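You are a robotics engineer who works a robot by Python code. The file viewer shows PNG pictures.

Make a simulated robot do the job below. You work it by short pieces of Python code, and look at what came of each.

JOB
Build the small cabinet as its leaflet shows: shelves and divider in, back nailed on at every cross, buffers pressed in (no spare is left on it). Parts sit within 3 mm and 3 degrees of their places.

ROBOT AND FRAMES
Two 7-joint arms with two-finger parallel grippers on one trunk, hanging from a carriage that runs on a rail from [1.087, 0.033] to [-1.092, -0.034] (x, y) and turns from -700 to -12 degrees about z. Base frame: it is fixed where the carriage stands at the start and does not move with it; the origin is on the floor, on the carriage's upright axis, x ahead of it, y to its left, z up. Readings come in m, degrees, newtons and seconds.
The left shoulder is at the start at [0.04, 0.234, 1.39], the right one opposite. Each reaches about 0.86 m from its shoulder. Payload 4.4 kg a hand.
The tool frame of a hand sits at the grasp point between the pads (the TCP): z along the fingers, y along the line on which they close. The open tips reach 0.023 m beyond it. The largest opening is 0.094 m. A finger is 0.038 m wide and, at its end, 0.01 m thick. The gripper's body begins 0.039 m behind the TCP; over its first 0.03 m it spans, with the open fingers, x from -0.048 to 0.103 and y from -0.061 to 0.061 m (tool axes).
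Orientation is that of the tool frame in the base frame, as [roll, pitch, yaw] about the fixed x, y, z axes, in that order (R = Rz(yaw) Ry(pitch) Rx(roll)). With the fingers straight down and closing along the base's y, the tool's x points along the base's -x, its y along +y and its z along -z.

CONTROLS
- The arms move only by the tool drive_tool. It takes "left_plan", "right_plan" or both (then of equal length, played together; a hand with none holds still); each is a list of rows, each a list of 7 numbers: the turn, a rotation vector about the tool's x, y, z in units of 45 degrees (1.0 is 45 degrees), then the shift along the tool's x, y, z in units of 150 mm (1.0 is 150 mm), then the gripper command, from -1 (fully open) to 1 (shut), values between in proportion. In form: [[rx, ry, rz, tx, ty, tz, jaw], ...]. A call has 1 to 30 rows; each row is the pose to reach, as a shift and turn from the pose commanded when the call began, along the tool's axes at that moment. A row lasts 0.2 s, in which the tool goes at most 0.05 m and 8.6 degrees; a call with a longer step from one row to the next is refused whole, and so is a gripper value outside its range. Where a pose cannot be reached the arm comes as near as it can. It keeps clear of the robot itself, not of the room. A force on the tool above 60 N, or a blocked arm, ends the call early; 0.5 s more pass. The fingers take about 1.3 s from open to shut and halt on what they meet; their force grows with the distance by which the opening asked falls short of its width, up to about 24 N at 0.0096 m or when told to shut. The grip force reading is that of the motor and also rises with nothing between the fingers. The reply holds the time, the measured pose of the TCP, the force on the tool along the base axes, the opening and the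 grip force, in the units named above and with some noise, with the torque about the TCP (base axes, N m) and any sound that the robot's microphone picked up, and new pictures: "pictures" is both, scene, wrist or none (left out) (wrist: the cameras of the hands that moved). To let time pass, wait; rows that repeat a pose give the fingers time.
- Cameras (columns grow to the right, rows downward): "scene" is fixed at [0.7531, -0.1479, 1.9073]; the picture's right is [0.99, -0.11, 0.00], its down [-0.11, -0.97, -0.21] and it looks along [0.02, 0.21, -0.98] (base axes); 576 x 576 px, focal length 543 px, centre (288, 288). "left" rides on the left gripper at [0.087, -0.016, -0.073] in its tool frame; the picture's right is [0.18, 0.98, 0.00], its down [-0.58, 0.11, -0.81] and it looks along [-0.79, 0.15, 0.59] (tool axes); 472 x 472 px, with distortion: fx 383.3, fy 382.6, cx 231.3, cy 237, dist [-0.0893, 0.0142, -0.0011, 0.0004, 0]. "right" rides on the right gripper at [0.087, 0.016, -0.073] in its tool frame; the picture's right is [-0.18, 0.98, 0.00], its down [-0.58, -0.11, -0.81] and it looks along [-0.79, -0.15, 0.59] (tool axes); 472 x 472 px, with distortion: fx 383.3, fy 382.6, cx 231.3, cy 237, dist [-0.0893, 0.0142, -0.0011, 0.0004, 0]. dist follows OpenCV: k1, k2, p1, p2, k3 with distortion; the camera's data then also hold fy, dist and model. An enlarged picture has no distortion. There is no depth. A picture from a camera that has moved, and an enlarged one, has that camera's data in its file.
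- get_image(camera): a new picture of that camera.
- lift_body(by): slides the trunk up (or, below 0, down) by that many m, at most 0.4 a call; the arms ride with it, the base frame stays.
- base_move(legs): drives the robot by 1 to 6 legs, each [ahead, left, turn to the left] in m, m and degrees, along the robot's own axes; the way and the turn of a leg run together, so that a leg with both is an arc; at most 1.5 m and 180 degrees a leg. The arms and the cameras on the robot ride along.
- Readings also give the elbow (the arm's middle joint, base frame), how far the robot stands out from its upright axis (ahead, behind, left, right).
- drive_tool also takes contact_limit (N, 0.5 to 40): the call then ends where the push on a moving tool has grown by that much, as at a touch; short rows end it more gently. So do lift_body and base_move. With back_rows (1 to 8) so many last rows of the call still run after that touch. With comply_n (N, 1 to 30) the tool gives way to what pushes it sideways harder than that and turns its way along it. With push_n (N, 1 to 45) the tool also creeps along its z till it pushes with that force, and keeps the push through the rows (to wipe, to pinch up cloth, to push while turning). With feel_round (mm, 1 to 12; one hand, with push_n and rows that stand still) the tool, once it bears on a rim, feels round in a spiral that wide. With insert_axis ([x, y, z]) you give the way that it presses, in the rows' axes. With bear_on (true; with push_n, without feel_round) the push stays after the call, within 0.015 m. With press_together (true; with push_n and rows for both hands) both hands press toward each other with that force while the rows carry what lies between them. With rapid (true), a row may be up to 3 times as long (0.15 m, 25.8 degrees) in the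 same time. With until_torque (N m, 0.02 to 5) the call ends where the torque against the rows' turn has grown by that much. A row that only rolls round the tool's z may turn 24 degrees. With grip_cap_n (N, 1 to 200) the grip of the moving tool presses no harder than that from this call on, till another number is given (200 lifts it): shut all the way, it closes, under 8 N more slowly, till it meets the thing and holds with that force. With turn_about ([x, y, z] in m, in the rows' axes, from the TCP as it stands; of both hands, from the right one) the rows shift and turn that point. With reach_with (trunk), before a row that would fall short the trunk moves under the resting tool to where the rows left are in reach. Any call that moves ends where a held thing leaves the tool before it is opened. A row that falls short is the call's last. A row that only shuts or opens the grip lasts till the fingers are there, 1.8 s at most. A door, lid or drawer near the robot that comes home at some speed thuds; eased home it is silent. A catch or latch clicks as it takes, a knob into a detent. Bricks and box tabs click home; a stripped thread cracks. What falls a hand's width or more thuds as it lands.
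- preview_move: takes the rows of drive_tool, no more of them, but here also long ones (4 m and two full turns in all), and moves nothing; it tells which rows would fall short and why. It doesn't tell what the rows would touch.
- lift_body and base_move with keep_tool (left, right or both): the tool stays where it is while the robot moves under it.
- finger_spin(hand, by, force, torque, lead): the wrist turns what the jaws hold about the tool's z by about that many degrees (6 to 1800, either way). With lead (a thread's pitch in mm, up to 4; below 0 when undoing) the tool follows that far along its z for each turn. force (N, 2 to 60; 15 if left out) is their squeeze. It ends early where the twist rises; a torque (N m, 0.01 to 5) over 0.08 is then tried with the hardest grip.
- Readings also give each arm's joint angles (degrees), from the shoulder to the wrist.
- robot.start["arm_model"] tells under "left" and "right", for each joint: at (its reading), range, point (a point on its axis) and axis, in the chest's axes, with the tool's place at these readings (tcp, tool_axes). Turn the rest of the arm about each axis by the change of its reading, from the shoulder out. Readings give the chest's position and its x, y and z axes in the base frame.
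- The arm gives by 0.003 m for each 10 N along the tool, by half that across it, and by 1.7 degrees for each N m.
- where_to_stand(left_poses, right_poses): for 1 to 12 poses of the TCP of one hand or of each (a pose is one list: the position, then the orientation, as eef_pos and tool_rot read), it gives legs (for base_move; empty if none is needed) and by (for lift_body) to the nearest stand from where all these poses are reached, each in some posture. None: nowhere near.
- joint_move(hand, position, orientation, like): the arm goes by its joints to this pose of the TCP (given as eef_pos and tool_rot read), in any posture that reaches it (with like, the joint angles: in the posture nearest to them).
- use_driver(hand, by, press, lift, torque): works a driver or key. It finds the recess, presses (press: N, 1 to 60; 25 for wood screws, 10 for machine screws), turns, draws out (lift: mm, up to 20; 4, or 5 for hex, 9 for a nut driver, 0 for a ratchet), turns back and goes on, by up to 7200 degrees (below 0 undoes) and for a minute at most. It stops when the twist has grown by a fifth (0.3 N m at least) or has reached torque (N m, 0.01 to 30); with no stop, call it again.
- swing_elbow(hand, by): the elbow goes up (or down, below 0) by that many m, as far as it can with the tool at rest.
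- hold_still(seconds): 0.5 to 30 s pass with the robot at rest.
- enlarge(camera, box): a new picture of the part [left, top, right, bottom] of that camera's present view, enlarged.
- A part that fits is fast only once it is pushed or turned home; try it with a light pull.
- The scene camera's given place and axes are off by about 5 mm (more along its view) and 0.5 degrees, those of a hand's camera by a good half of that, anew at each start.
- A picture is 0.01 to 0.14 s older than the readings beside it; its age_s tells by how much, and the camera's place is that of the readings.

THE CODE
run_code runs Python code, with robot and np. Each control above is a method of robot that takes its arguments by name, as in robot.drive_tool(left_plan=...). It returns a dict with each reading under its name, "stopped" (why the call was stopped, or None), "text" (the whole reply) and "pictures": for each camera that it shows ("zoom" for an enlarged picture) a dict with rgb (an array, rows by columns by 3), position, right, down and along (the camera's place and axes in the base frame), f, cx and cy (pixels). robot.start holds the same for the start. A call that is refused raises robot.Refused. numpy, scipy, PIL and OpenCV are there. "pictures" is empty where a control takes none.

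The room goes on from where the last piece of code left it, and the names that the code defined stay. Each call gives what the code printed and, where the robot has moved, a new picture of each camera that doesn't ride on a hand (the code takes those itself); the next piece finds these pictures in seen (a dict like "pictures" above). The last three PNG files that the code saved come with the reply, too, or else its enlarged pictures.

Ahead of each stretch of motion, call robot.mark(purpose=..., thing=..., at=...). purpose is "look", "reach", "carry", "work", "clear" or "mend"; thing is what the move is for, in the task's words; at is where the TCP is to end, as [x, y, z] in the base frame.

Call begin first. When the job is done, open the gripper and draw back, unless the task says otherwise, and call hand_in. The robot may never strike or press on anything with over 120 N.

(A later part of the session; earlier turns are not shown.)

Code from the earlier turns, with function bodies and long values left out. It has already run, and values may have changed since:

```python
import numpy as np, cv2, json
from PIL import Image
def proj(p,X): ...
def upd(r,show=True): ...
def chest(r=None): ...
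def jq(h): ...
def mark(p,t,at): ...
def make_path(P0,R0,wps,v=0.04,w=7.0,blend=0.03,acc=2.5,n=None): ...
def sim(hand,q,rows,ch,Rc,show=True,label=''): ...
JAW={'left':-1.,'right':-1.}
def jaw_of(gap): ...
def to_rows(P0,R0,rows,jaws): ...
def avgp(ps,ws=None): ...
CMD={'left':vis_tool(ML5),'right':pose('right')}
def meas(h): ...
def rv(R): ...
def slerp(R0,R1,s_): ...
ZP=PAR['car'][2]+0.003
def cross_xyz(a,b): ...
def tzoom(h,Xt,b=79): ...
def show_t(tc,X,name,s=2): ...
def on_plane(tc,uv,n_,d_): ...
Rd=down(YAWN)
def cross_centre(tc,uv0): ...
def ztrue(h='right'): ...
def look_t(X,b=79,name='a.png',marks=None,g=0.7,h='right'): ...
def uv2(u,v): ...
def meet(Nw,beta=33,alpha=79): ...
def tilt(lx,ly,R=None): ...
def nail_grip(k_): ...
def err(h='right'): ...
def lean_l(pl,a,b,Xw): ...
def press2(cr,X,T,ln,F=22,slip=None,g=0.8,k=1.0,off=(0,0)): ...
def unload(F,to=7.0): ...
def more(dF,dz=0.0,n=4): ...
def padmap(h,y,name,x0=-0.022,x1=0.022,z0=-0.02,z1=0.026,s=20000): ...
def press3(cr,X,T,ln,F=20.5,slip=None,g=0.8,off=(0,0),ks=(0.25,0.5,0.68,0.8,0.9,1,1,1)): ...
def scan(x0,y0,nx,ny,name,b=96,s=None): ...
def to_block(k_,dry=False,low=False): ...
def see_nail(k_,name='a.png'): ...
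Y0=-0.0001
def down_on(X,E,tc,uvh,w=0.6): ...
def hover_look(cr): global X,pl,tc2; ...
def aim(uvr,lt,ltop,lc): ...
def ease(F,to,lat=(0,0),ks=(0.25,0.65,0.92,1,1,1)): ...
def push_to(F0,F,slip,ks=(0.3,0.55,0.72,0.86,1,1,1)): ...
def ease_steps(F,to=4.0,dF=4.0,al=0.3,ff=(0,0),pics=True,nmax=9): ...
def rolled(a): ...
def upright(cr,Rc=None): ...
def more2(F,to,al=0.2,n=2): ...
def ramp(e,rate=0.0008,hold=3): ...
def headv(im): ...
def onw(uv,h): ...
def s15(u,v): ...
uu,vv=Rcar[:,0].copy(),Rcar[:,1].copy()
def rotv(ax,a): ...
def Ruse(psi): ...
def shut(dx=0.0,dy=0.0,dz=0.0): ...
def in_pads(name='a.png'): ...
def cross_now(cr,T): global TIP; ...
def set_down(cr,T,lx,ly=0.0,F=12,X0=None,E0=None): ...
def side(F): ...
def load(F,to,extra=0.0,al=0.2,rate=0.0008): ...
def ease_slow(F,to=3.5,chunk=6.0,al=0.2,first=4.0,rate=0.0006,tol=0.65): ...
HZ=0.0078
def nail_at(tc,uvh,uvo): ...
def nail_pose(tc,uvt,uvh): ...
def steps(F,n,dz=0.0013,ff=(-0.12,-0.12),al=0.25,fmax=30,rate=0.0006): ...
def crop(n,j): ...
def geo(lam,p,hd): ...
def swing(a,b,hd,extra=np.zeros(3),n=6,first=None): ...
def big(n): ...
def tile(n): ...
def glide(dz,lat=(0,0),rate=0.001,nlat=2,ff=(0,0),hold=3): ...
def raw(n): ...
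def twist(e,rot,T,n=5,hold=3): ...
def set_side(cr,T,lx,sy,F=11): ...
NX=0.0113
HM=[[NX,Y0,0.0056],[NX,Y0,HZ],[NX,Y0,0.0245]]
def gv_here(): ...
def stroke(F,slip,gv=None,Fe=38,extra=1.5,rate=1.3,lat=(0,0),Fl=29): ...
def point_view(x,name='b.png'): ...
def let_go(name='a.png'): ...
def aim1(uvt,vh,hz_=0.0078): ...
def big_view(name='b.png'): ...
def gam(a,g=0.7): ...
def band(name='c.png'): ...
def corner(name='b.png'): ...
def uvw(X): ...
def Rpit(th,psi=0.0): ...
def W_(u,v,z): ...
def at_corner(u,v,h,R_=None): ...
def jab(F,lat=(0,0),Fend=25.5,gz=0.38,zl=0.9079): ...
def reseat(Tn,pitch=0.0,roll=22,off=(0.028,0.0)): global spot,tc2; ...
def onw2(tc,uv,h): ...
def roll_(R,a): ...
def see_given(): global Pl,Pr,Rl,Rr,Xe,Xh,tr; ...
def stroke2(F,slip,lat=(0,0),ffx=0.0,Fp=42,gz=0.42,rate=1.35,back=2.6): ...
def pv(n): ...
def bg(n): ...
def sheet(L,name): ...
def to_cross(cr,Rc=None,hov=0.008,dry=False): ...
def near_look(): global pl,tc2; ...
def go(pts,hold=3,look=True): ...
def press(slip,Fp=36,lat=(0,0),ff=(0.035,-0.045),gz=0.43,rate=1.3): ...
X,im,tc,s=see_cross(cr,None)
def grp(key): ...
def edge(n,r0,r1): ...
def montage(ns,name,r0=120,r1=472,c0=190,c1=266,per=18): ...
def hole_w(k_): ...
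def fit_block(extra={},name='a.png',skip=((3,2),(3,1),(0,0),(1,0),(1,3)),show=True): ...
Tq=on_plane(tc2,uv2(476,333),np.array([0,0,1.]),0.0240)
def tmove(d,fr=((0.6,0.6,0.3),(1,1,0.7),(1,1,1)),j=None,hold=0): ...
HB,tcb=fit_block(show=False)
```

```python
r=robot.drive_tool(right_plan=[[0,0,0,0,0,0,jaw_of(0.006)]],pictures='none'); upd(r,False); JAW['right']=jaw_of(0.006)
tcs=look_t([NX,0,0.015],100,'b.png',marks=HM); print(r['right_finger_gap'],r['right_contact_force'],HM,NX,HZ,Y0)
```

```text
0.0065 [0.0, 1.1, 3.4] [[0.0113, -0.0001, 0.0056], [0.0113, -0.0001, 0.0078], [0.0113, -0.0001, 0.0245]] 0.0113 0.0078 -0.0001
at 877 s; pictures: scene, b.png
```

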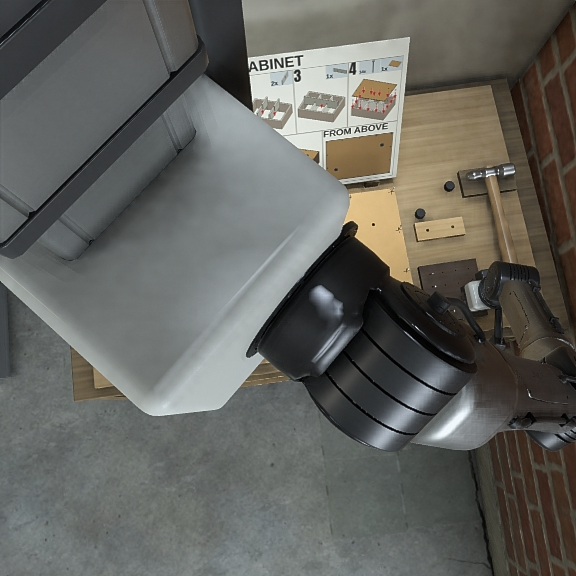

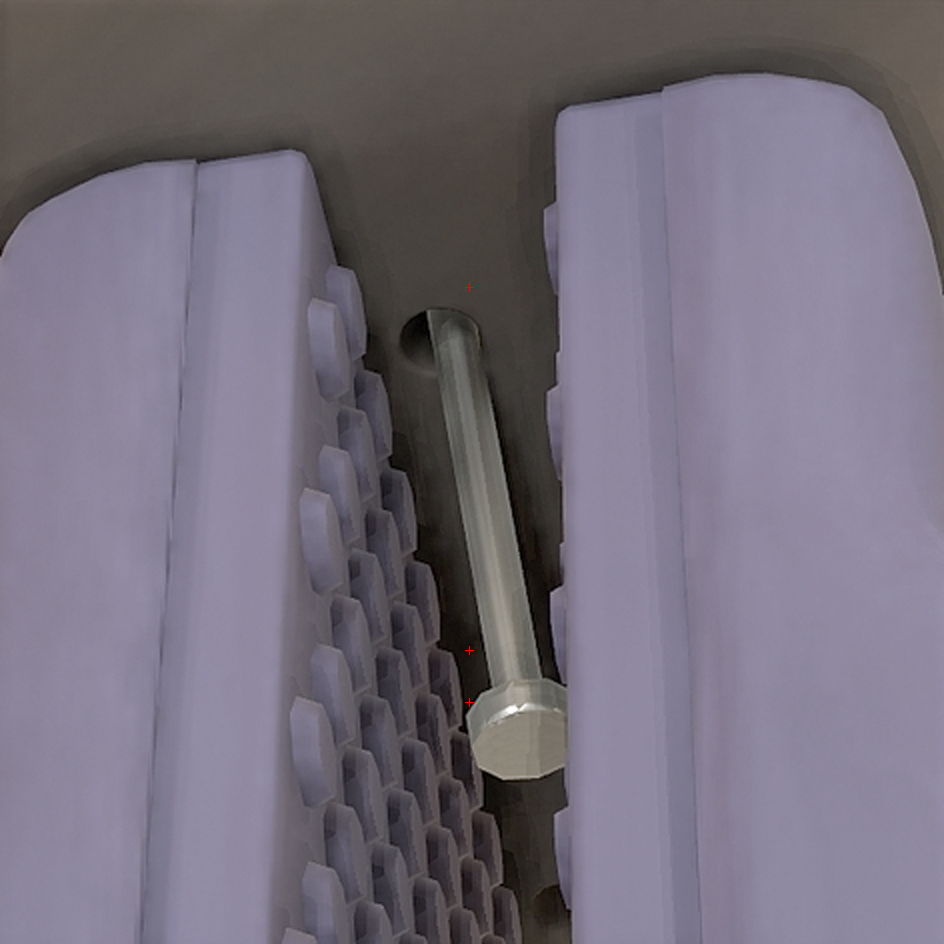

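```python
HB,tcb=fit_block(show=False); zb=HB[(3,3)][2]; print(HB[(3,3)]*1000)
Ho=on_plane(tcs,uv2(455,338),np.array([0,0,1.]),zb)
for dz in (0.0159,0.0167):
    Hd=on_plane(tcs,uv2(520,745),np.array([0,0,1.]),zb-dz); print(Ho*1000,Hd*1000,np.degrees((Ho-Hd)[:2]/dz), (Hd-tcs['position'])@tcs['along']*103/2/tcs['f']*1000)
Pa,Ra=avgp(list(meas('right'))); print(Pa,(Pa+Ra@Hd))
```

```text
fit [ 3.13  0.3  -2.08  0.41  0.31  0.75] res px {(0, 1): [-1.7, 0.5], (0, 2): [3.2, -0.6], (1, 1): [-0.6, 0.2], (1, 2): [-1.4, 0.4], (2, 1): [1.0, -0.3], (2, 2): [-0.4, -0.2]}
[12.4917 -1.1982 21.2625]
[11.9659 -0.4431 21.2625] [9.5128 1.1203 5.3625] [ 8.8399 -5.6338] 3.0682902441017847
[11.9659 -0.4431 21.2625] [10.3239  1.2516  4.5625] [ 5.6337 -5.8146] 3.035436312144468
[1.1679 0.0112 0.809 ] [1.167  0.0008 0.8044]
at 877 s; pictures: 3194_zoom.png
```

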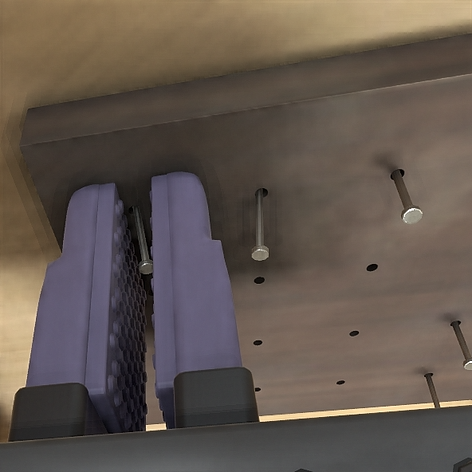

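```python
zb=0.0233; Ho=on_plane(tcs,uv2(455,338),np.array([0,0,1.]),zb)
for dz in (0.0159,0.0163,0.0167):
    Hd=on_plane(tcs,uv2(520,745),np.array([0,0,1.]),zb-dz); print(Ho*1000,Hd*1000,np.degrees((Ho-Hd)[:2]/dz))
print((err()*1000).round(1), np.degrees(rv(CMD['right'][1].T@Ra)))
```

```text
[10.3178 -0.7542 23.3   ] [7.447  0.7857 7.4   ] [10.3448 -5.5489]
[10.3178 -0.7542 23.3   ] [7.8526 0.8514 7.    ] [ 8.6655 -5.6436]
[10.3178 -0.7542 23.3   ] [8.2581 0.9171 6.6   ] [ 7.0666 -5.7338]
[-3.8  0.1 -1.6] [ 0.0125 -0.0242 -0.4433]
at 877 s; pictures: none, as the robot has not moved
```

```python
P,R=CMD['right']; Hd=np.array([0.008,0.0009,0.0068]); Hw=P+R@Hd; R2=rotv(uu,5.5)@R; P2=Hw+R@np.array([0,-0.0012,-0.0006])-R2@np.array([0.0108,0,0.0088]); mark('mend','nail',P2)
rows=[(P+(P2-P)*[0.3,0.3,0.7]+[0,0,0.001],slerp(R,R2,0.35),0),(P+(P2-P)*0.8+[0,0,0.0008],slerp(R,R2,0.8),0),(P2,R2,0)]
r=robot.drive_tool(right_plan=to_rows(P,R,rows,[jaw_of(0.009)]*3),pictures='none'); upd(r,False); CMD['right']=(P2,R2); JAW['right']=jaw_of(0.009)
Hww=Pa+Ra@Hd; Hoo=Pa+Ra@Ho; Pb,Rb=avgp(list(meas('right'))); a_,b_=Rb.T@(Hww-Pb),Rb.T@(Hoo-Pb); print(a_*1000,b_*1000,r['right_contact_force'])
tcs=look_t([NX,0,0.015],100,'b.png',marks=[a_,b_])
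```

```text
[10.7439  1.9466  8.5289] [14.6318  0.3411 24.7358] [-1.1, 0.5, -0.2]
at 878 s; pictures: scene, b.png
```

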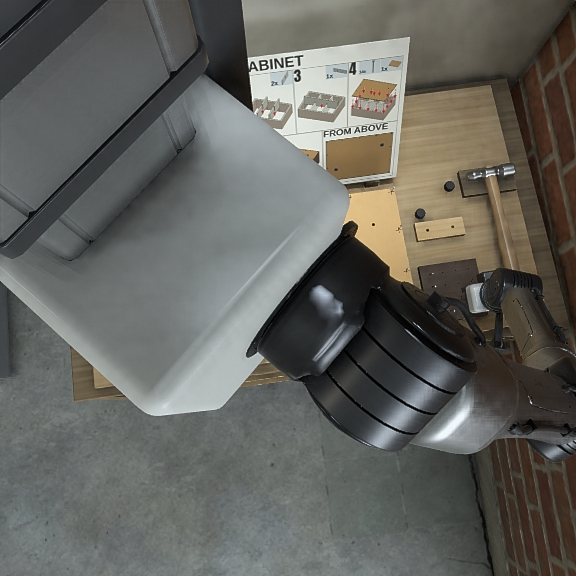

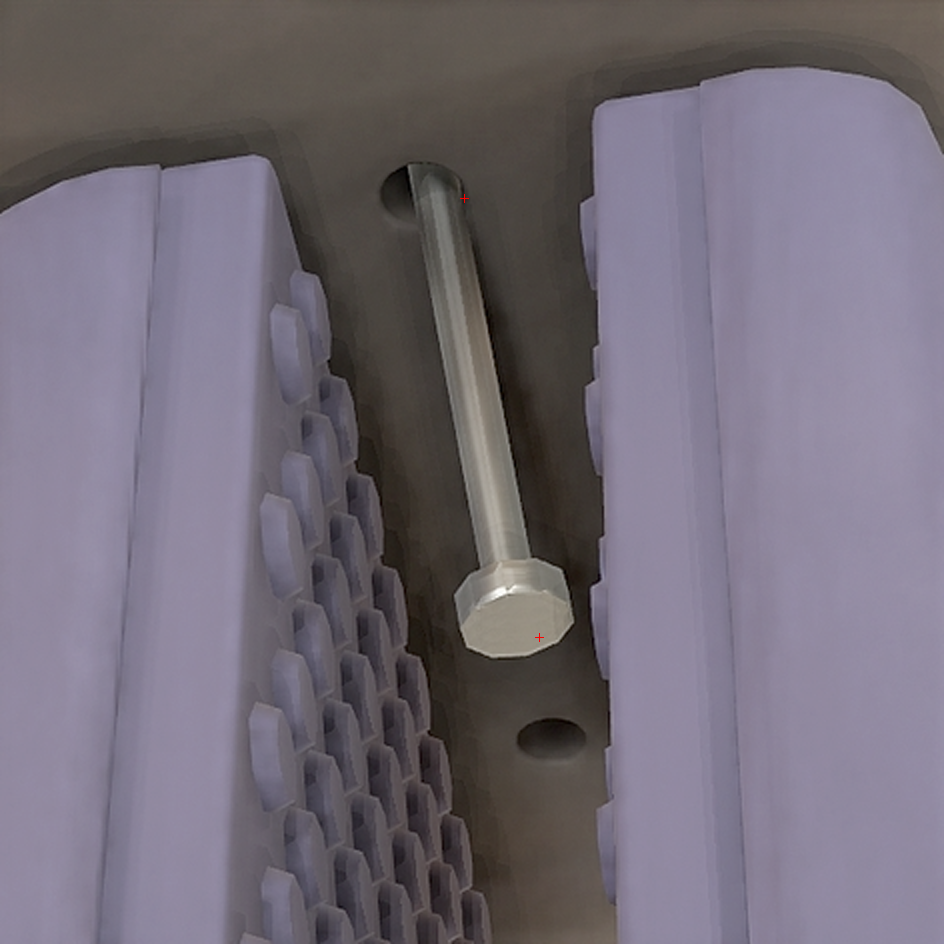

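```python
r=shut(0,0,0); assert r['right_finger_gap']>0.0015
tcp_=look_t([NX,0,0.015],100,marks=[a_,b_])
```

```text
shut 0.0019 24.4 [0.1, 0.1, -0.5]
at 879 s; pictures: scene, a.png
```

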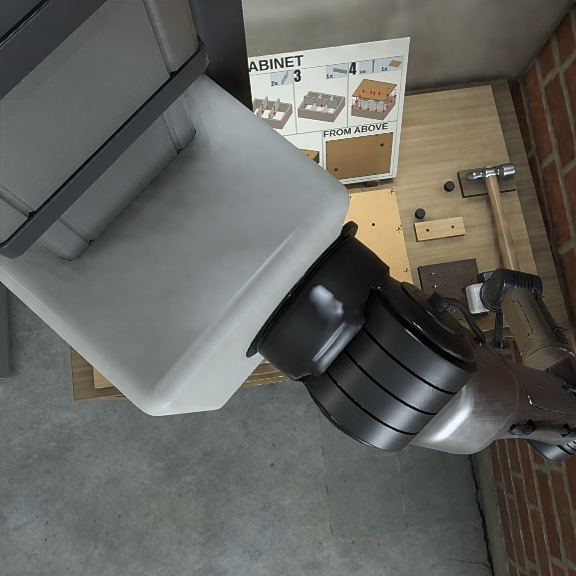

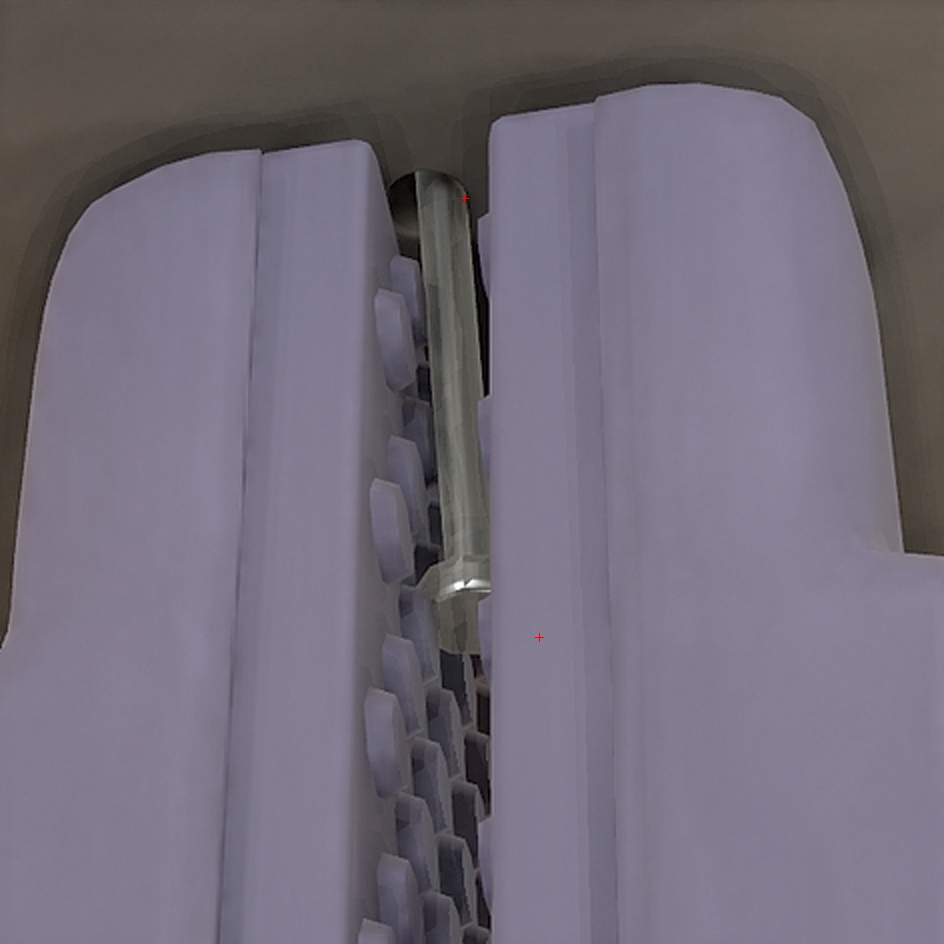

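```python
RP=rotv(uu,13.5)@Rd; TIP=np.array([0.0175,-0.0007,0.0339]); cr=(-0.1725,0.1225)
def to_cross(cr,Rc=None,hov=0.007,dry=False,up=None):
    Rc=RP if Rc is None else Rc
    P,R=CMD['right']; Pe=cross_xyz(*cr)+[-0.0005,-0.0005,hov+0.0012]-Rc@TIP; zc=0.935+TIP[2]
    mark('carry','nail',Pe); up=np.array([0,0,1.]) if up is None else up
    P1=P+up*0.03; P2=np.r_[P1[:2]-[0.004,0],zc]; P3=np.r_[Pe[:2],zc]
    wps=[(P1,R),(P2,R),((P2+P3)/2+[0,0,0.008],Rc),(P3,Rc),(Pe+[0,0,0.002],Rc)]
    rows=make_path(P,R,wps,0.038,7,0.018)
    rows=[(P+up*0.004,R,0),(P+up*0.012,R,0)]+[x for x in rows if x[0][2]>P[2]+0.02]+[(Pe,Rc,0)]
    sim('right',jq('right'),rows,*chest(),label='sim')
    if dry: print(np.array([x[0] for x in rows]).round(4)); return
    r=robot.drive_tool(right_plan=to_rows(P,R,rows,[1.0]*len(rows)),pictures='none'); upd(r,False); CMD['right']=rows[-1][:2]
    print(r['stopped'],r['right_finger_gap'],r['right_contact_force'],'err',(err()*1000).round(1)); return r
up=-CMD['right'][1]@np.array([np.sin(0.21),0,np.cos(0.21)]); print(up)
to_cross(cr,dry=True,up=up)
```

```text
[-0.0036  0.1137  0.9935]
sim 25 rows q [ 12.   1. -89.  90.   4. -79.  40.] elb [ 0.87  -0.051  1.123] err 0.0 0.0 margin 24.0 j 2 {'nails': (0.049, 'body')}
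[[1.1683 0.0098 0.815 ]
 [1.1683 0.0107 0.8229]
 [1.1681 0.0121 0.8398]
 [1.1671 0.0127 0.876 ]
 [1.166  0.0127 0.9123]
 [1.1648 0.0127 0.9485]
 [1.1495 0.0192 0.9692]
 [1.1165 0.0338 0.9704]
 [1.0834 0.0484 0.9715]
 [1.0502 0.0631 0.9725]
 [1.0171 0.0777 0.9736]
 [0.9839 0.0924 0.9746]
 [0.9508 0.107  0.9757]
 [0.9176 0.1217 0.9766]
 [0.8845 0.1363 0.976 ]
 [0.8513 0.151  0.975 ]
 [0.8182 0.1656 0.9739]
 [0.785  0.1802 0.9729]
 [0.7519 0.1949 0.9718]
 [0.7187 0.2095 0.9708]
 [0.6856 0.2242 0.9697]
 [0.661  0.235  0.9596]
 [0.6593 0.2358 0.9396]
 [0.6593 0.2358 0.9324]
 [0.6593 0.2358 0.9304]]
at 879 s; pictures: none, as the robot has not moved
```

```python
def see_cross(cr,save_=None):
    z=ztrue(); P,R=CMD['right']; P=np.r_[P[:2],z]; CMD['right']=(P,R)
    Xc=R.T@(cross_xyz(*cr)-P); tc=tzoom('right',(Xc+TIP)/2,118)
    uv,s=cross_centre(tc,proj(tc,Xc)[0]); X=on_plane(tc,uv,R[2],ZP-P[2])
    print('cross in tool',(X*1000).round(1),'expected',(Xc*1000).round(1),'score',round(float(s),2))
    return X,show_t(tc,[X,TIP],save_),tc,s
r=to_cross(cr,up=up); hover_look(cr)
```

```text
sim 25 rows q [ 12.   1. -89.  90.   4. -79.  40.] elb [ 0.87  -0.051  1.123] err 0.0 0.0 margin 24.0 j 2 {'nails': (0.049, 'body')}
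None 0.0019 [0.1, 0.2, 0.1] err [-0.7  1.8  1. ]
cross in tool [19.1 -3.2 41.3] expected [18.8 -1.2 41.4] score 0.79
at 884 s; pictures: scene, b.png, a.png
```

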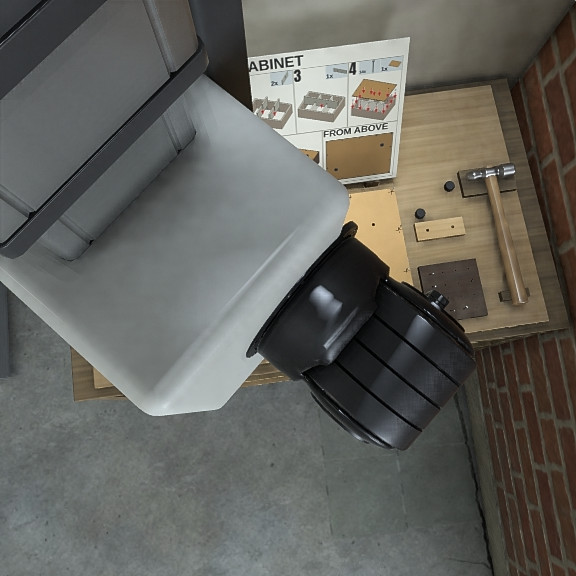

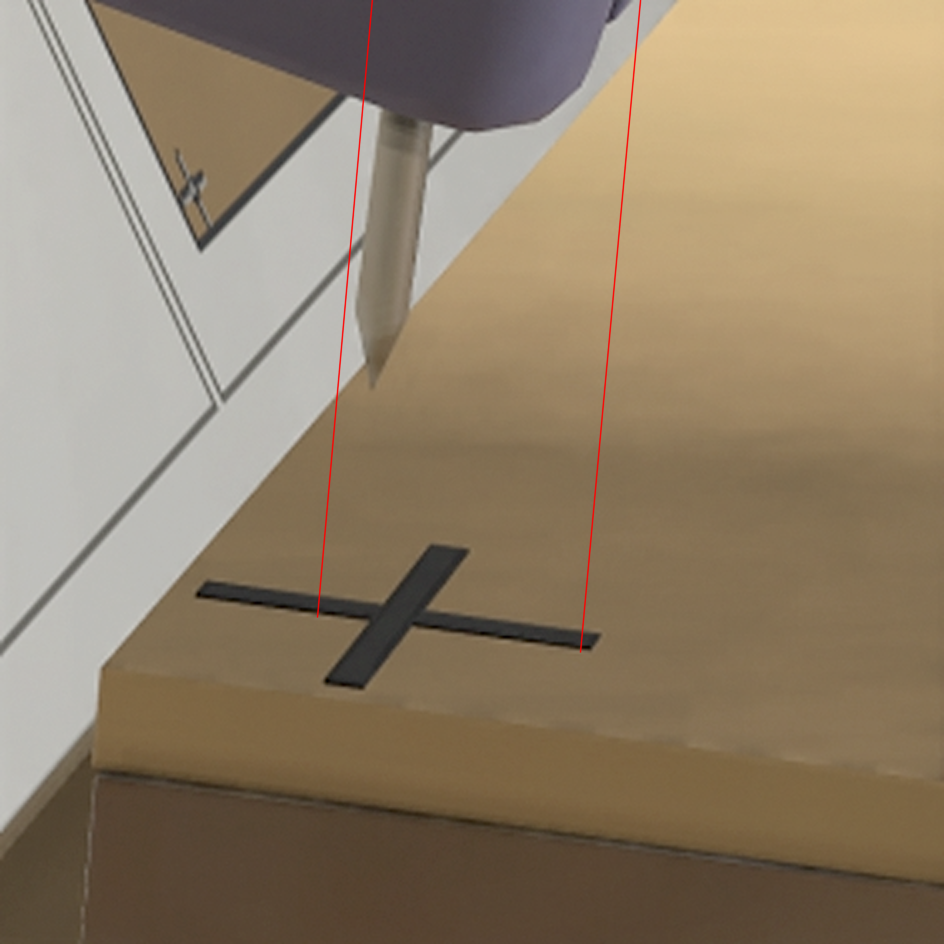

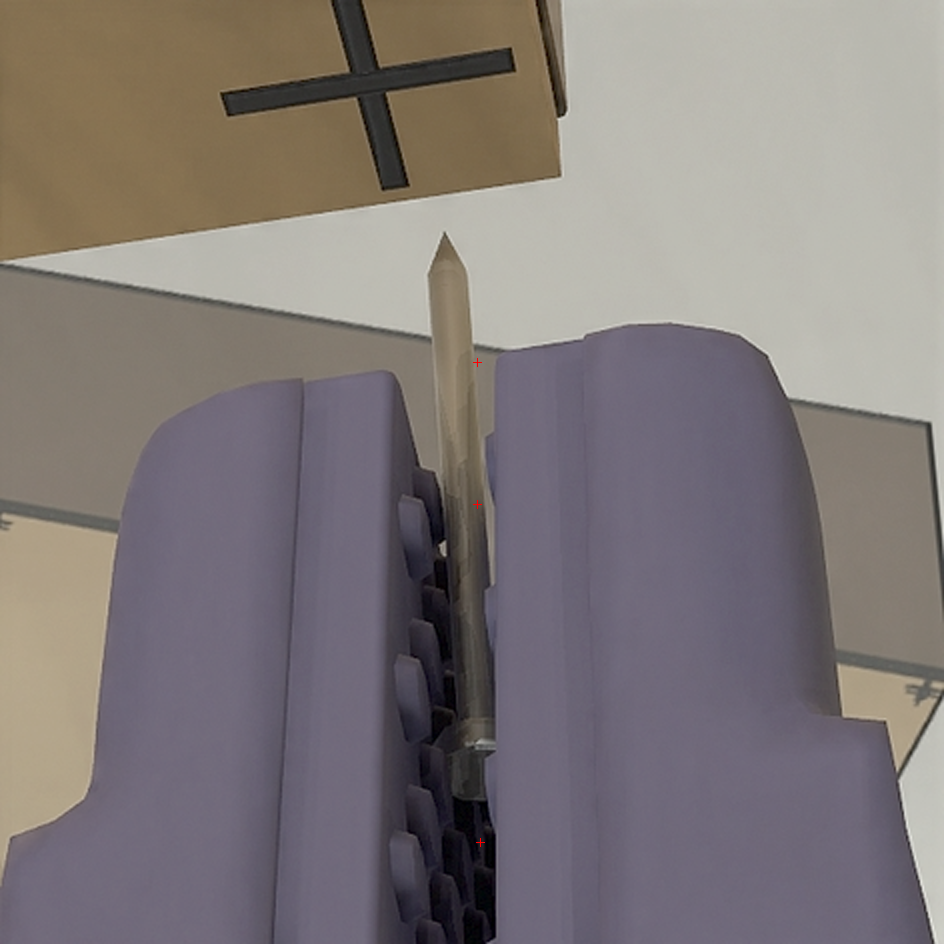

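```python
T_,lx=aim((445,232),(372,390),(405,122),(398,616))
P,R=CMD['right']; w=R@(X-T_); print((w*1000).round(1))
d=np.r_[w[0]-0.0012,w[1],w[2]+0.0020]; mark('carry','nail',P+w)
r=robot.drive_tool(right_plan=[[0,0,0,*(R.T@(d*k_)/0.15),1] for k_ in ([0.8,0.8,0.45],[1,1,0.85],[1,1,1])],pictures='none'); upd(r,False); CMD['right']=(P+d,R)
near_look(); print((err()*1000).round(1))
```

```text
tip [16.57 -0.46 34.  ] cross [19.1  -3.22 41.3 ] lean 11.6
[ 2.8 -0.7 -7.7]
[-0.   2.5  0.3]
at 885 s; pictures: scene, b.png, a.png
```

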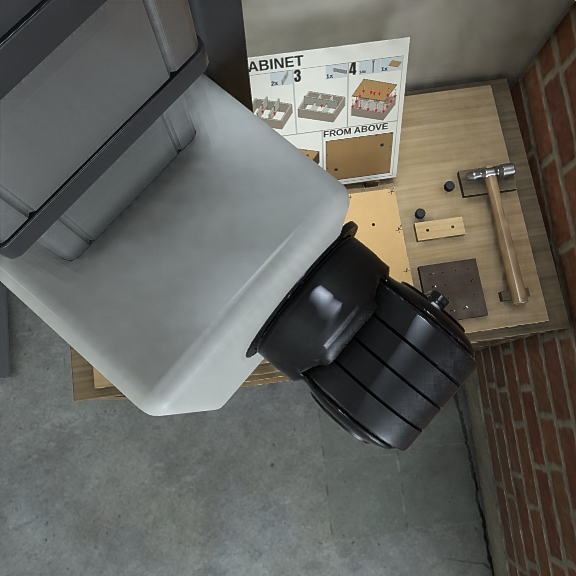

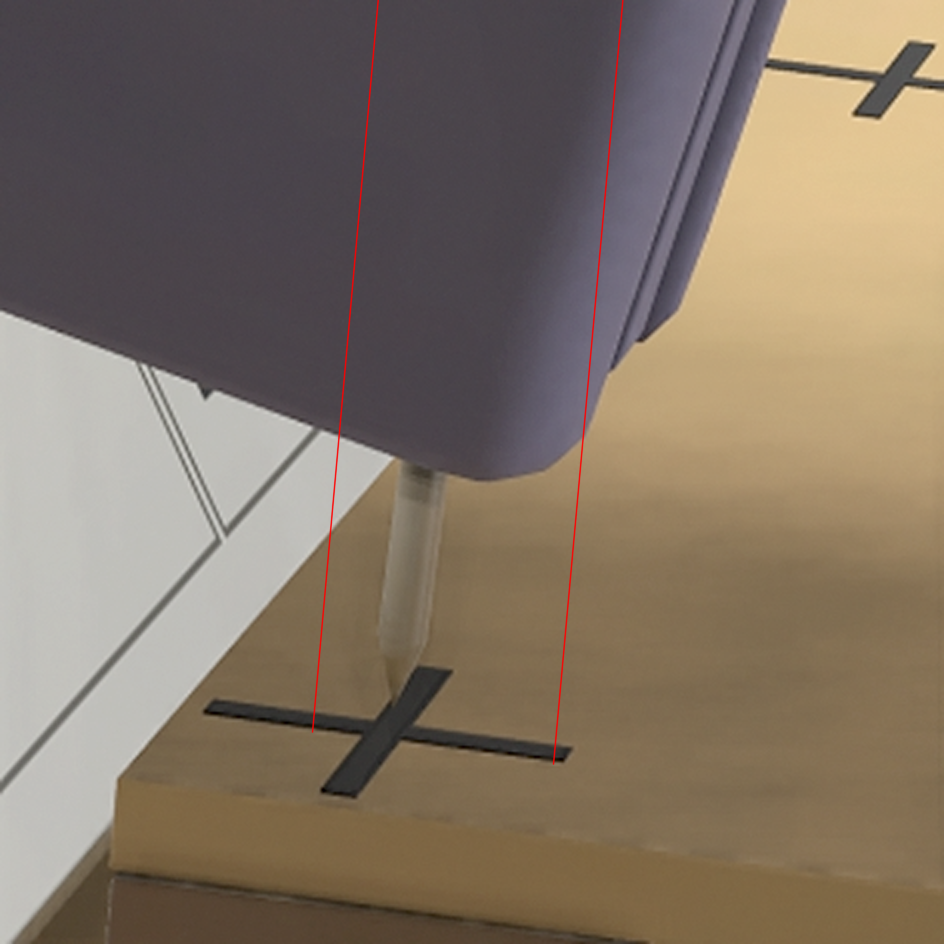

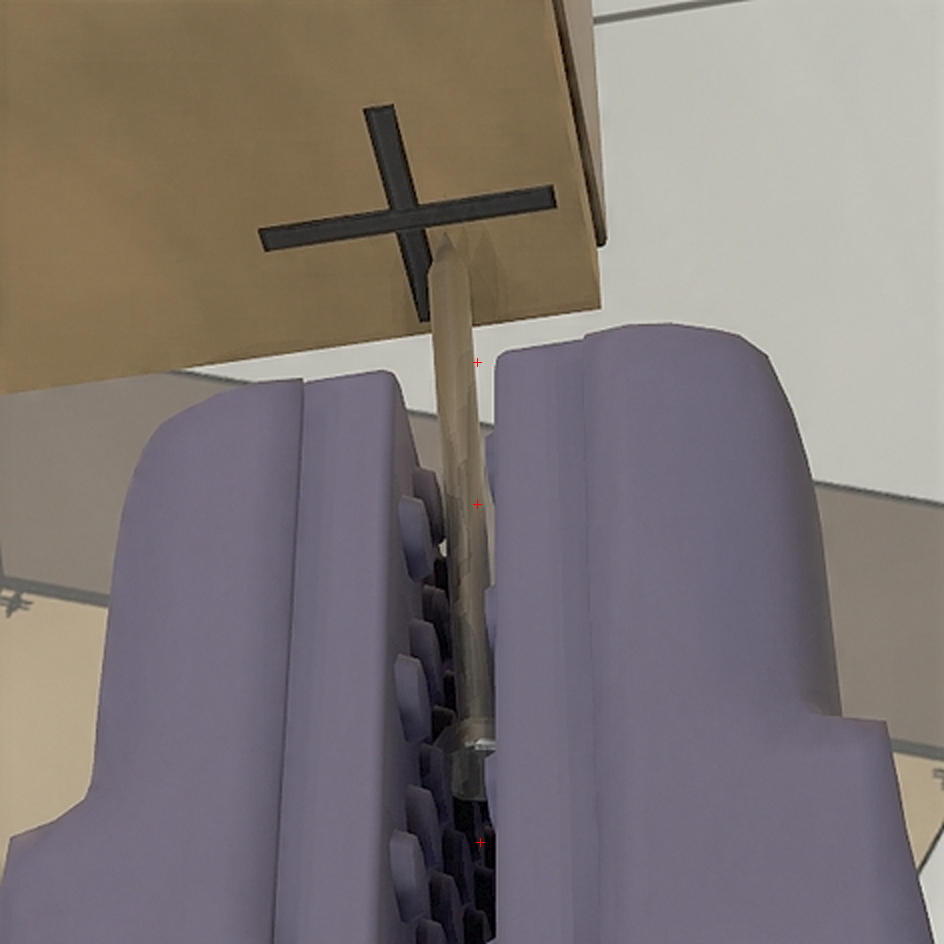

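```python
F=go([(0.6,0.0,-0.2),(0.8,0.0,-0.5)],hold=1)
print((err()*1000).round(1))
```

```text
F [0.1 0.7 0.3] z 0.9244 gap 0.0019 
[-1.1  2.7  0. ]
at 886 s; pictures: scene, b.png, a.png
```

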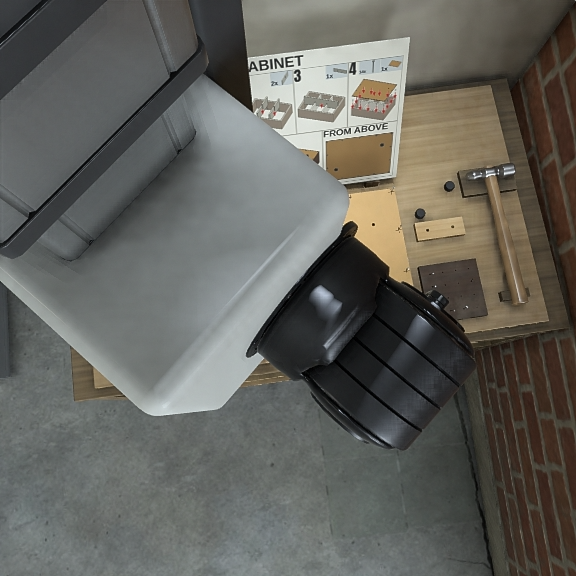

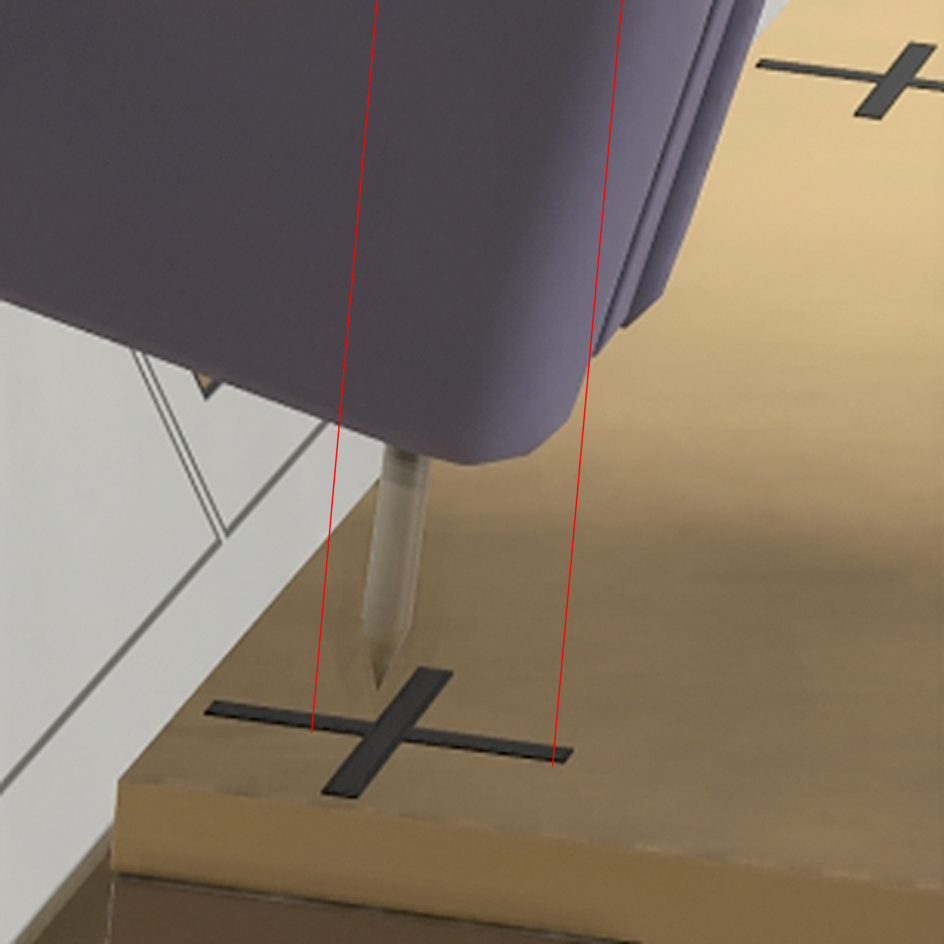

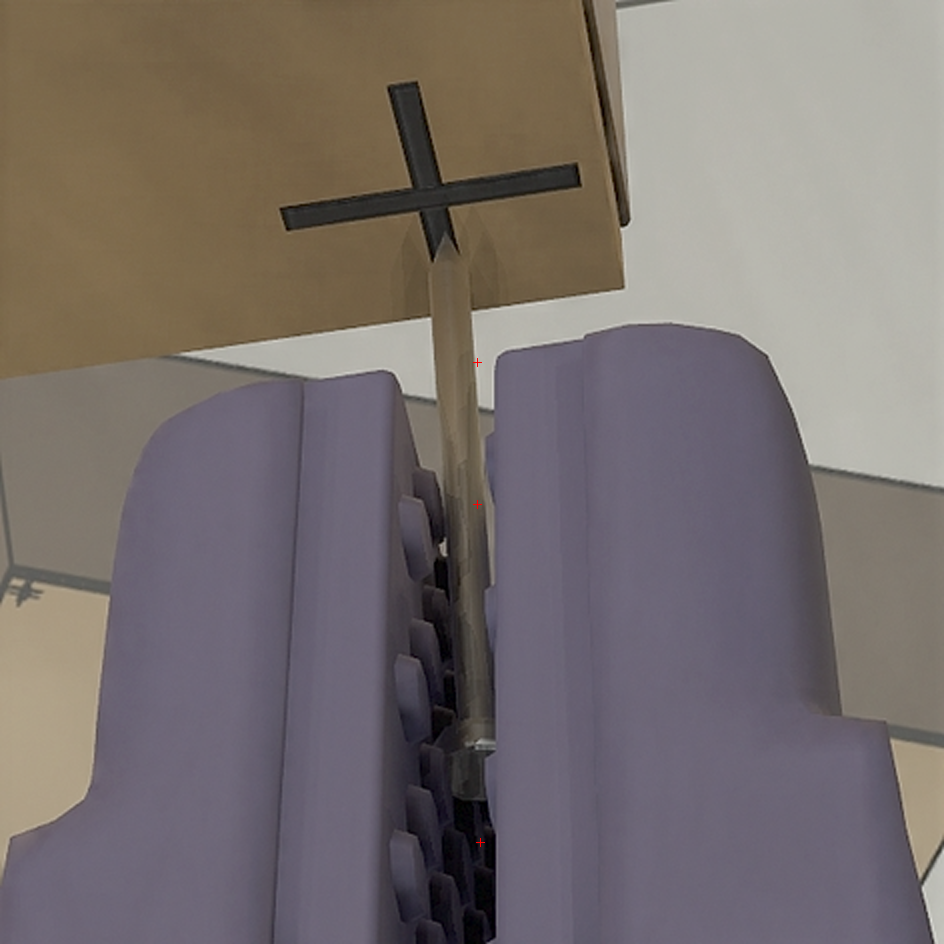

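```python
mark('work','nail',CMD['right'][0]-[0,0,0.004])
F=go([(0.05,-0.15,-1.6),(0.2,-0.3,-3.3),(0.4,-0.45,-4.8),(0.6,-0.6,-6.0),(0.7,-0.7,-6.7)])
```

```text
F [ 0.66 -0.83 10.1 ] z 0.9225 gap 0.0019
at 888 s; pictures: scene, b.png, a.png
```

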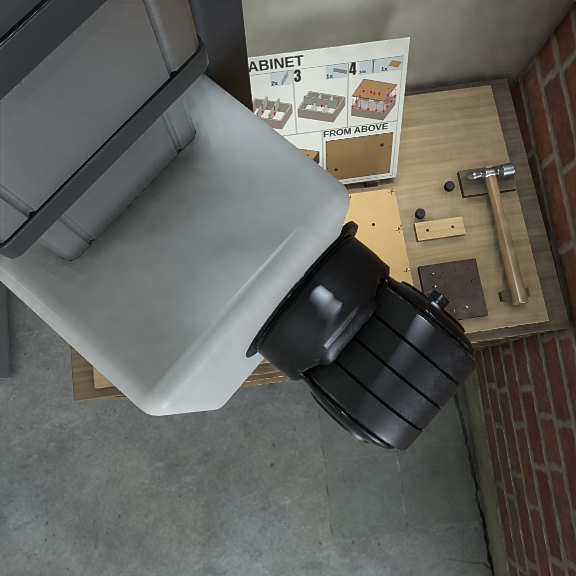

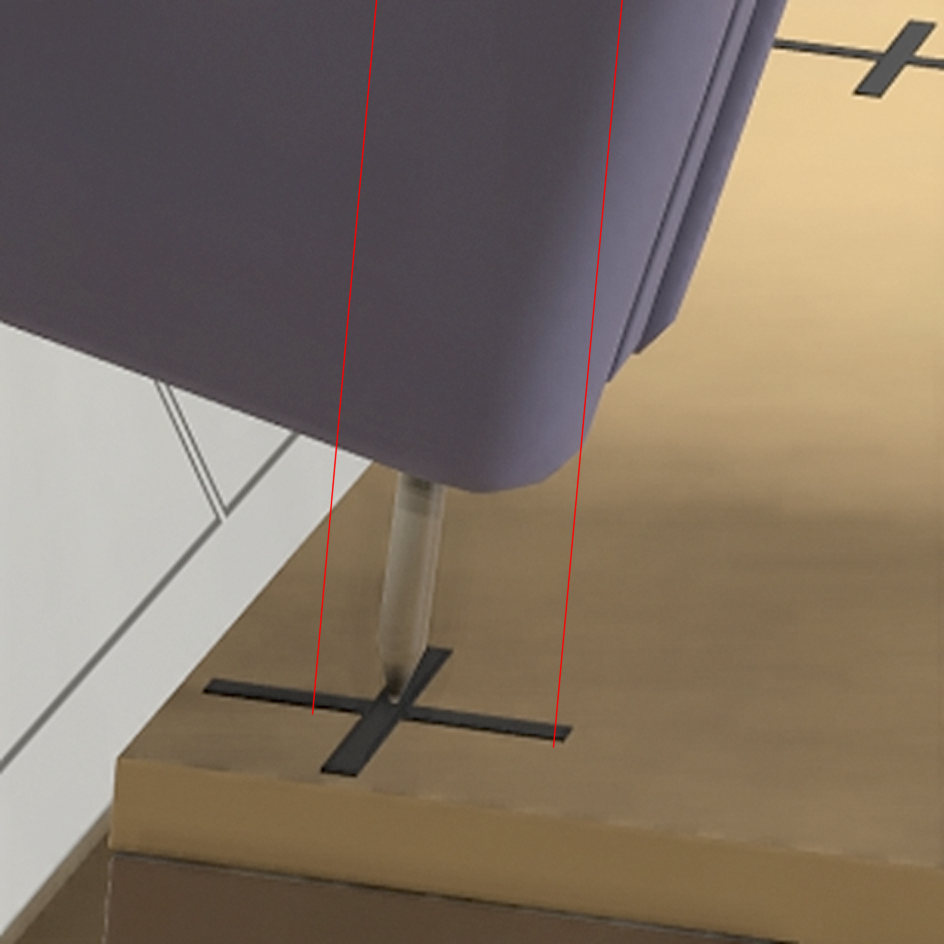

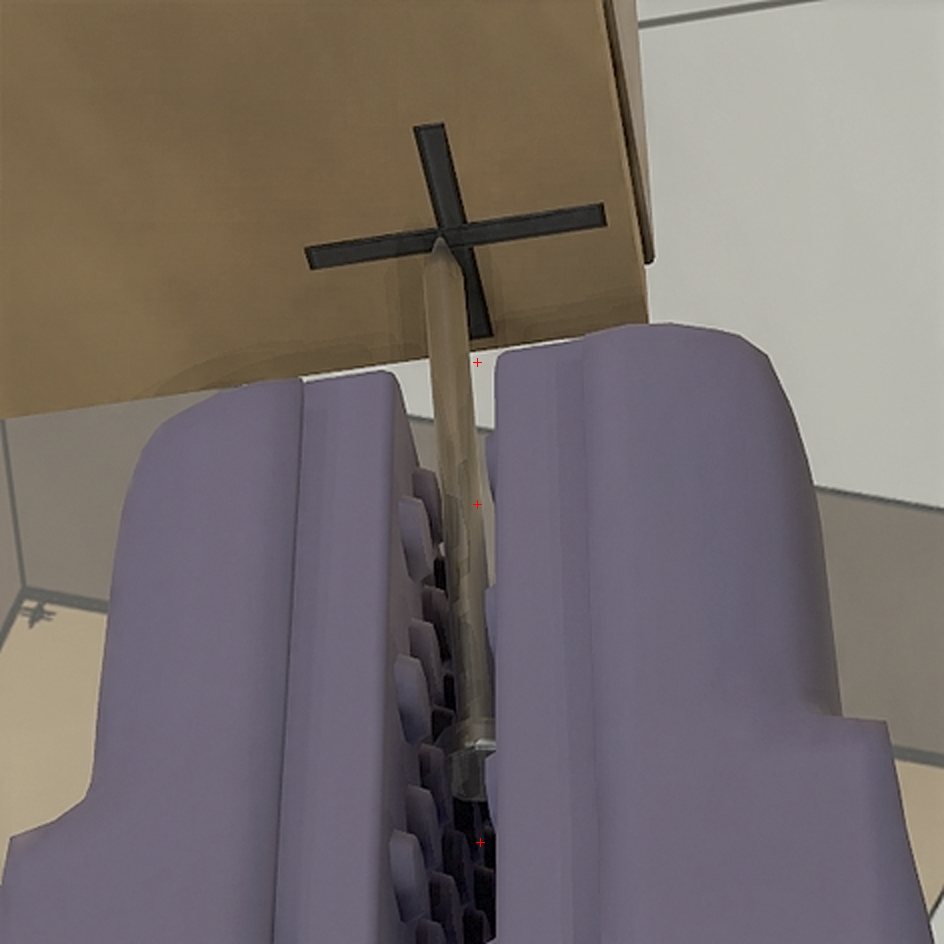

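```python
D=11.0; F=go([(0.9*z/D,-0.3*z/D,-z) for z in np.linspace(0,D,9)[1:]])
```

```text
F [ 0.   -0.12 14.61] z 0.9132 gap 0.0019
at 890 s; pictures: scene, b.png, a.png
```

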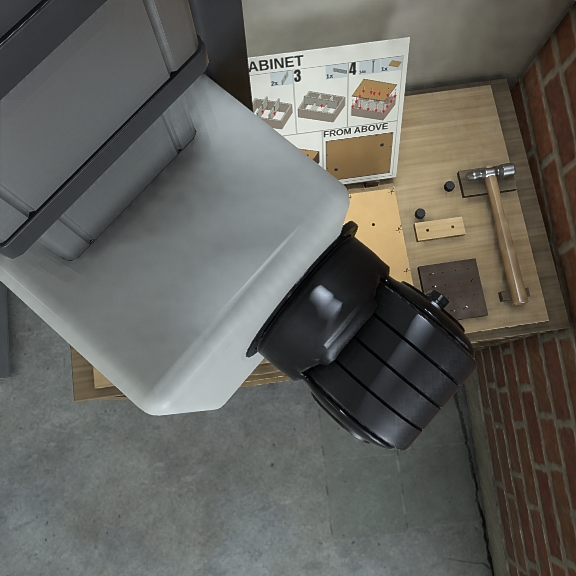

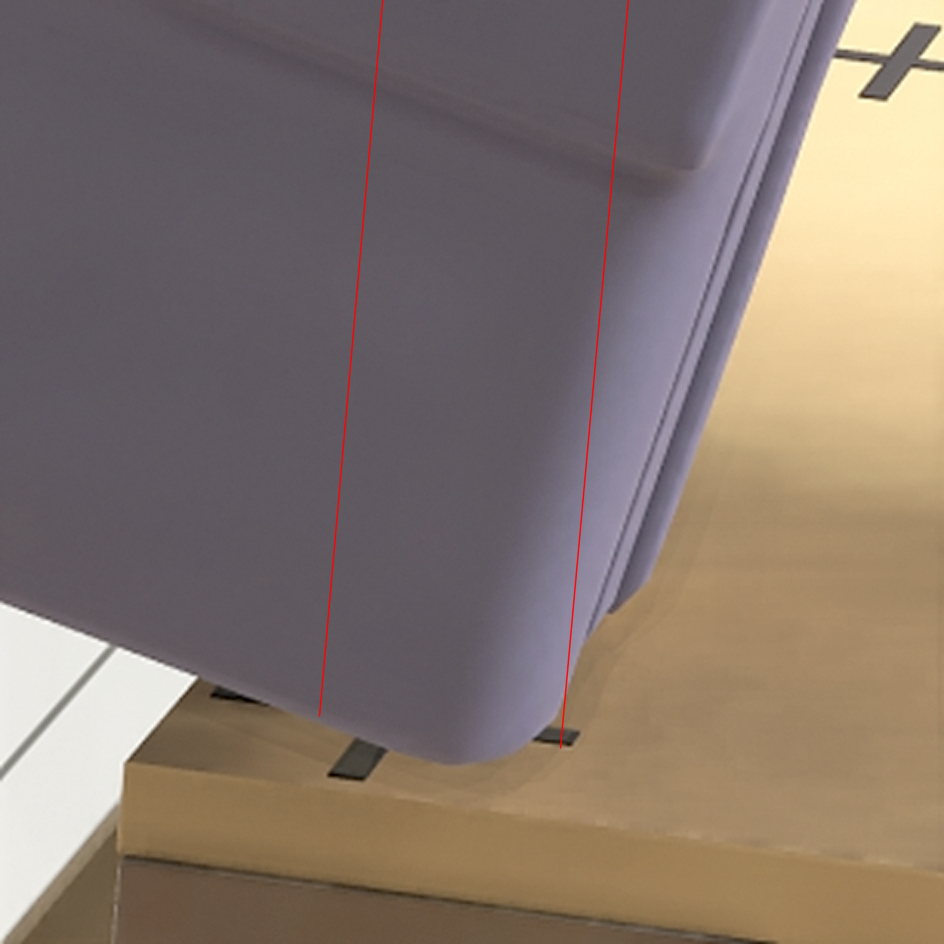

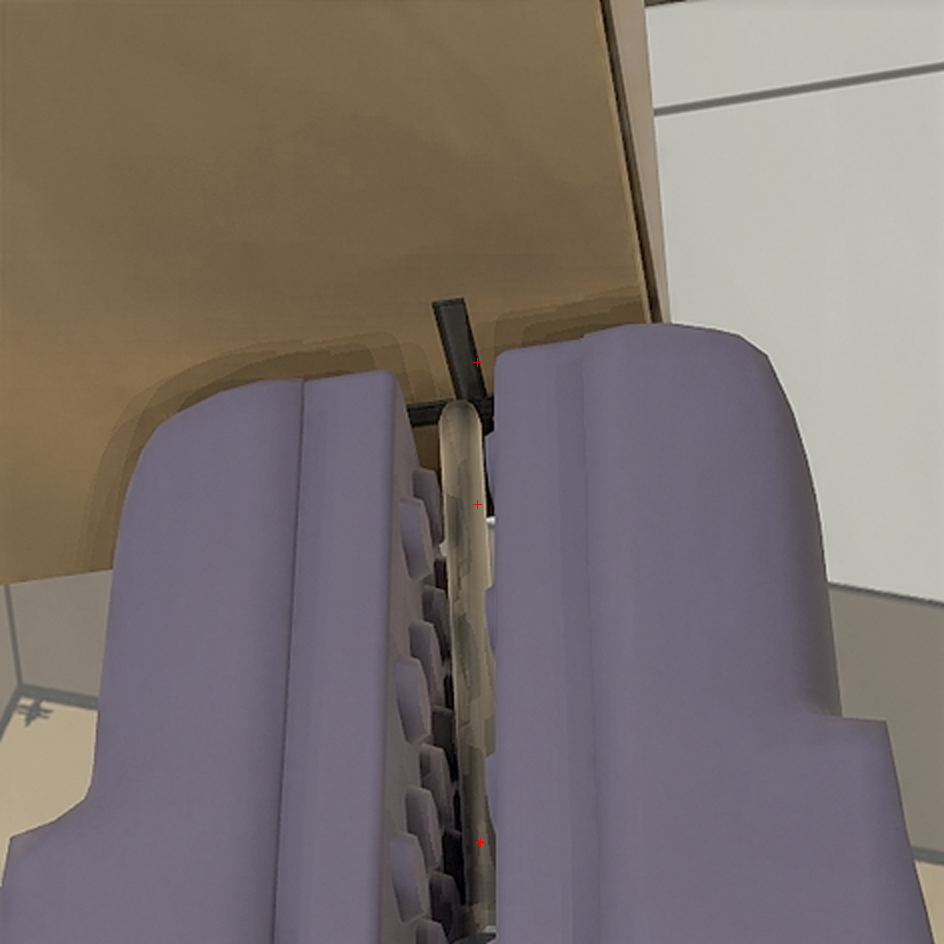

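```python
tc3=tzoom('right',np.array([0.0145,0,0.0245]),40); a=np.clip((tc3['rgb']/255.)**0.6*255,0,255).astype(np.uint8)
Image.fromarray(a[110:360,130:340]).resize((840,1000),Image.BICUBIC).save('c.png')
r=robot.get_image(camera='right'); print(r['right_contact_force'] if 'right_contact_force' in r else r.keys())
```

```text
dict_keys(['stopped', 'text', 'taken', 'pictures'])
at 890 s; pictures: c.png
```

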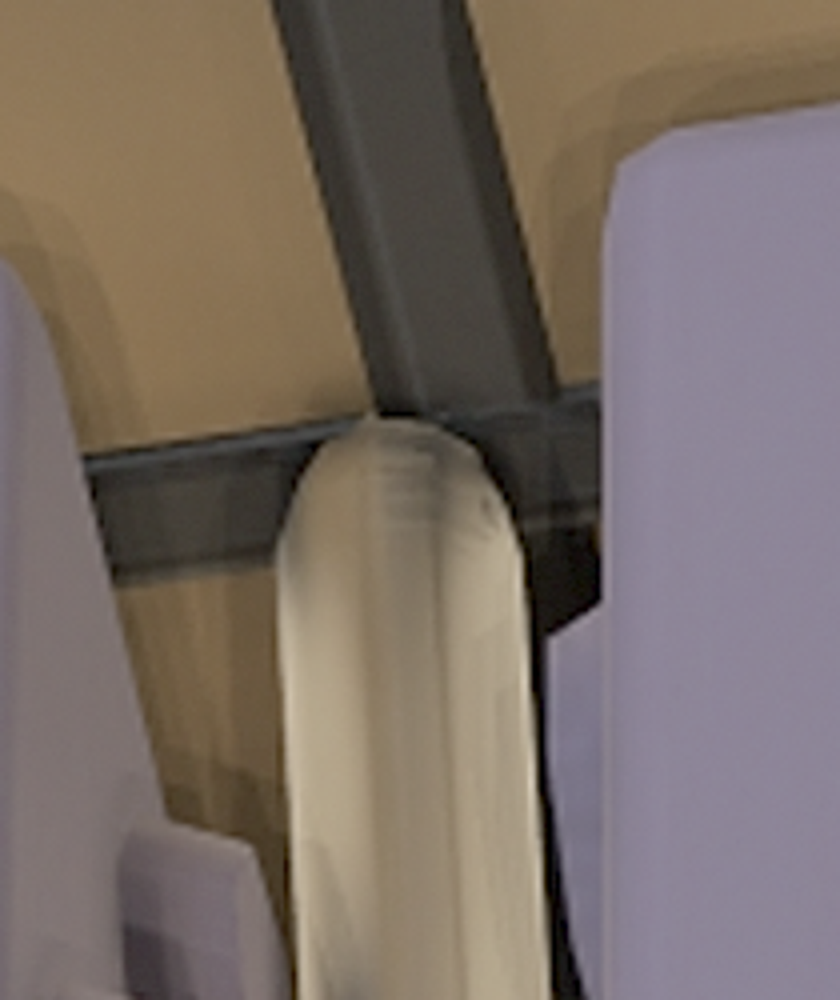

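```python
F=go([(0.0,0,-0.9),(0.05,0,-1.7),(0.1,0,-2.4)],hold=2,look=False)
point_view(0.0145,'c.png')
```

```text
F [ 0.85 -1.05 15.78] z 0.9111 gap 0.0019
at 891 s; pictures: scene, c.png
```

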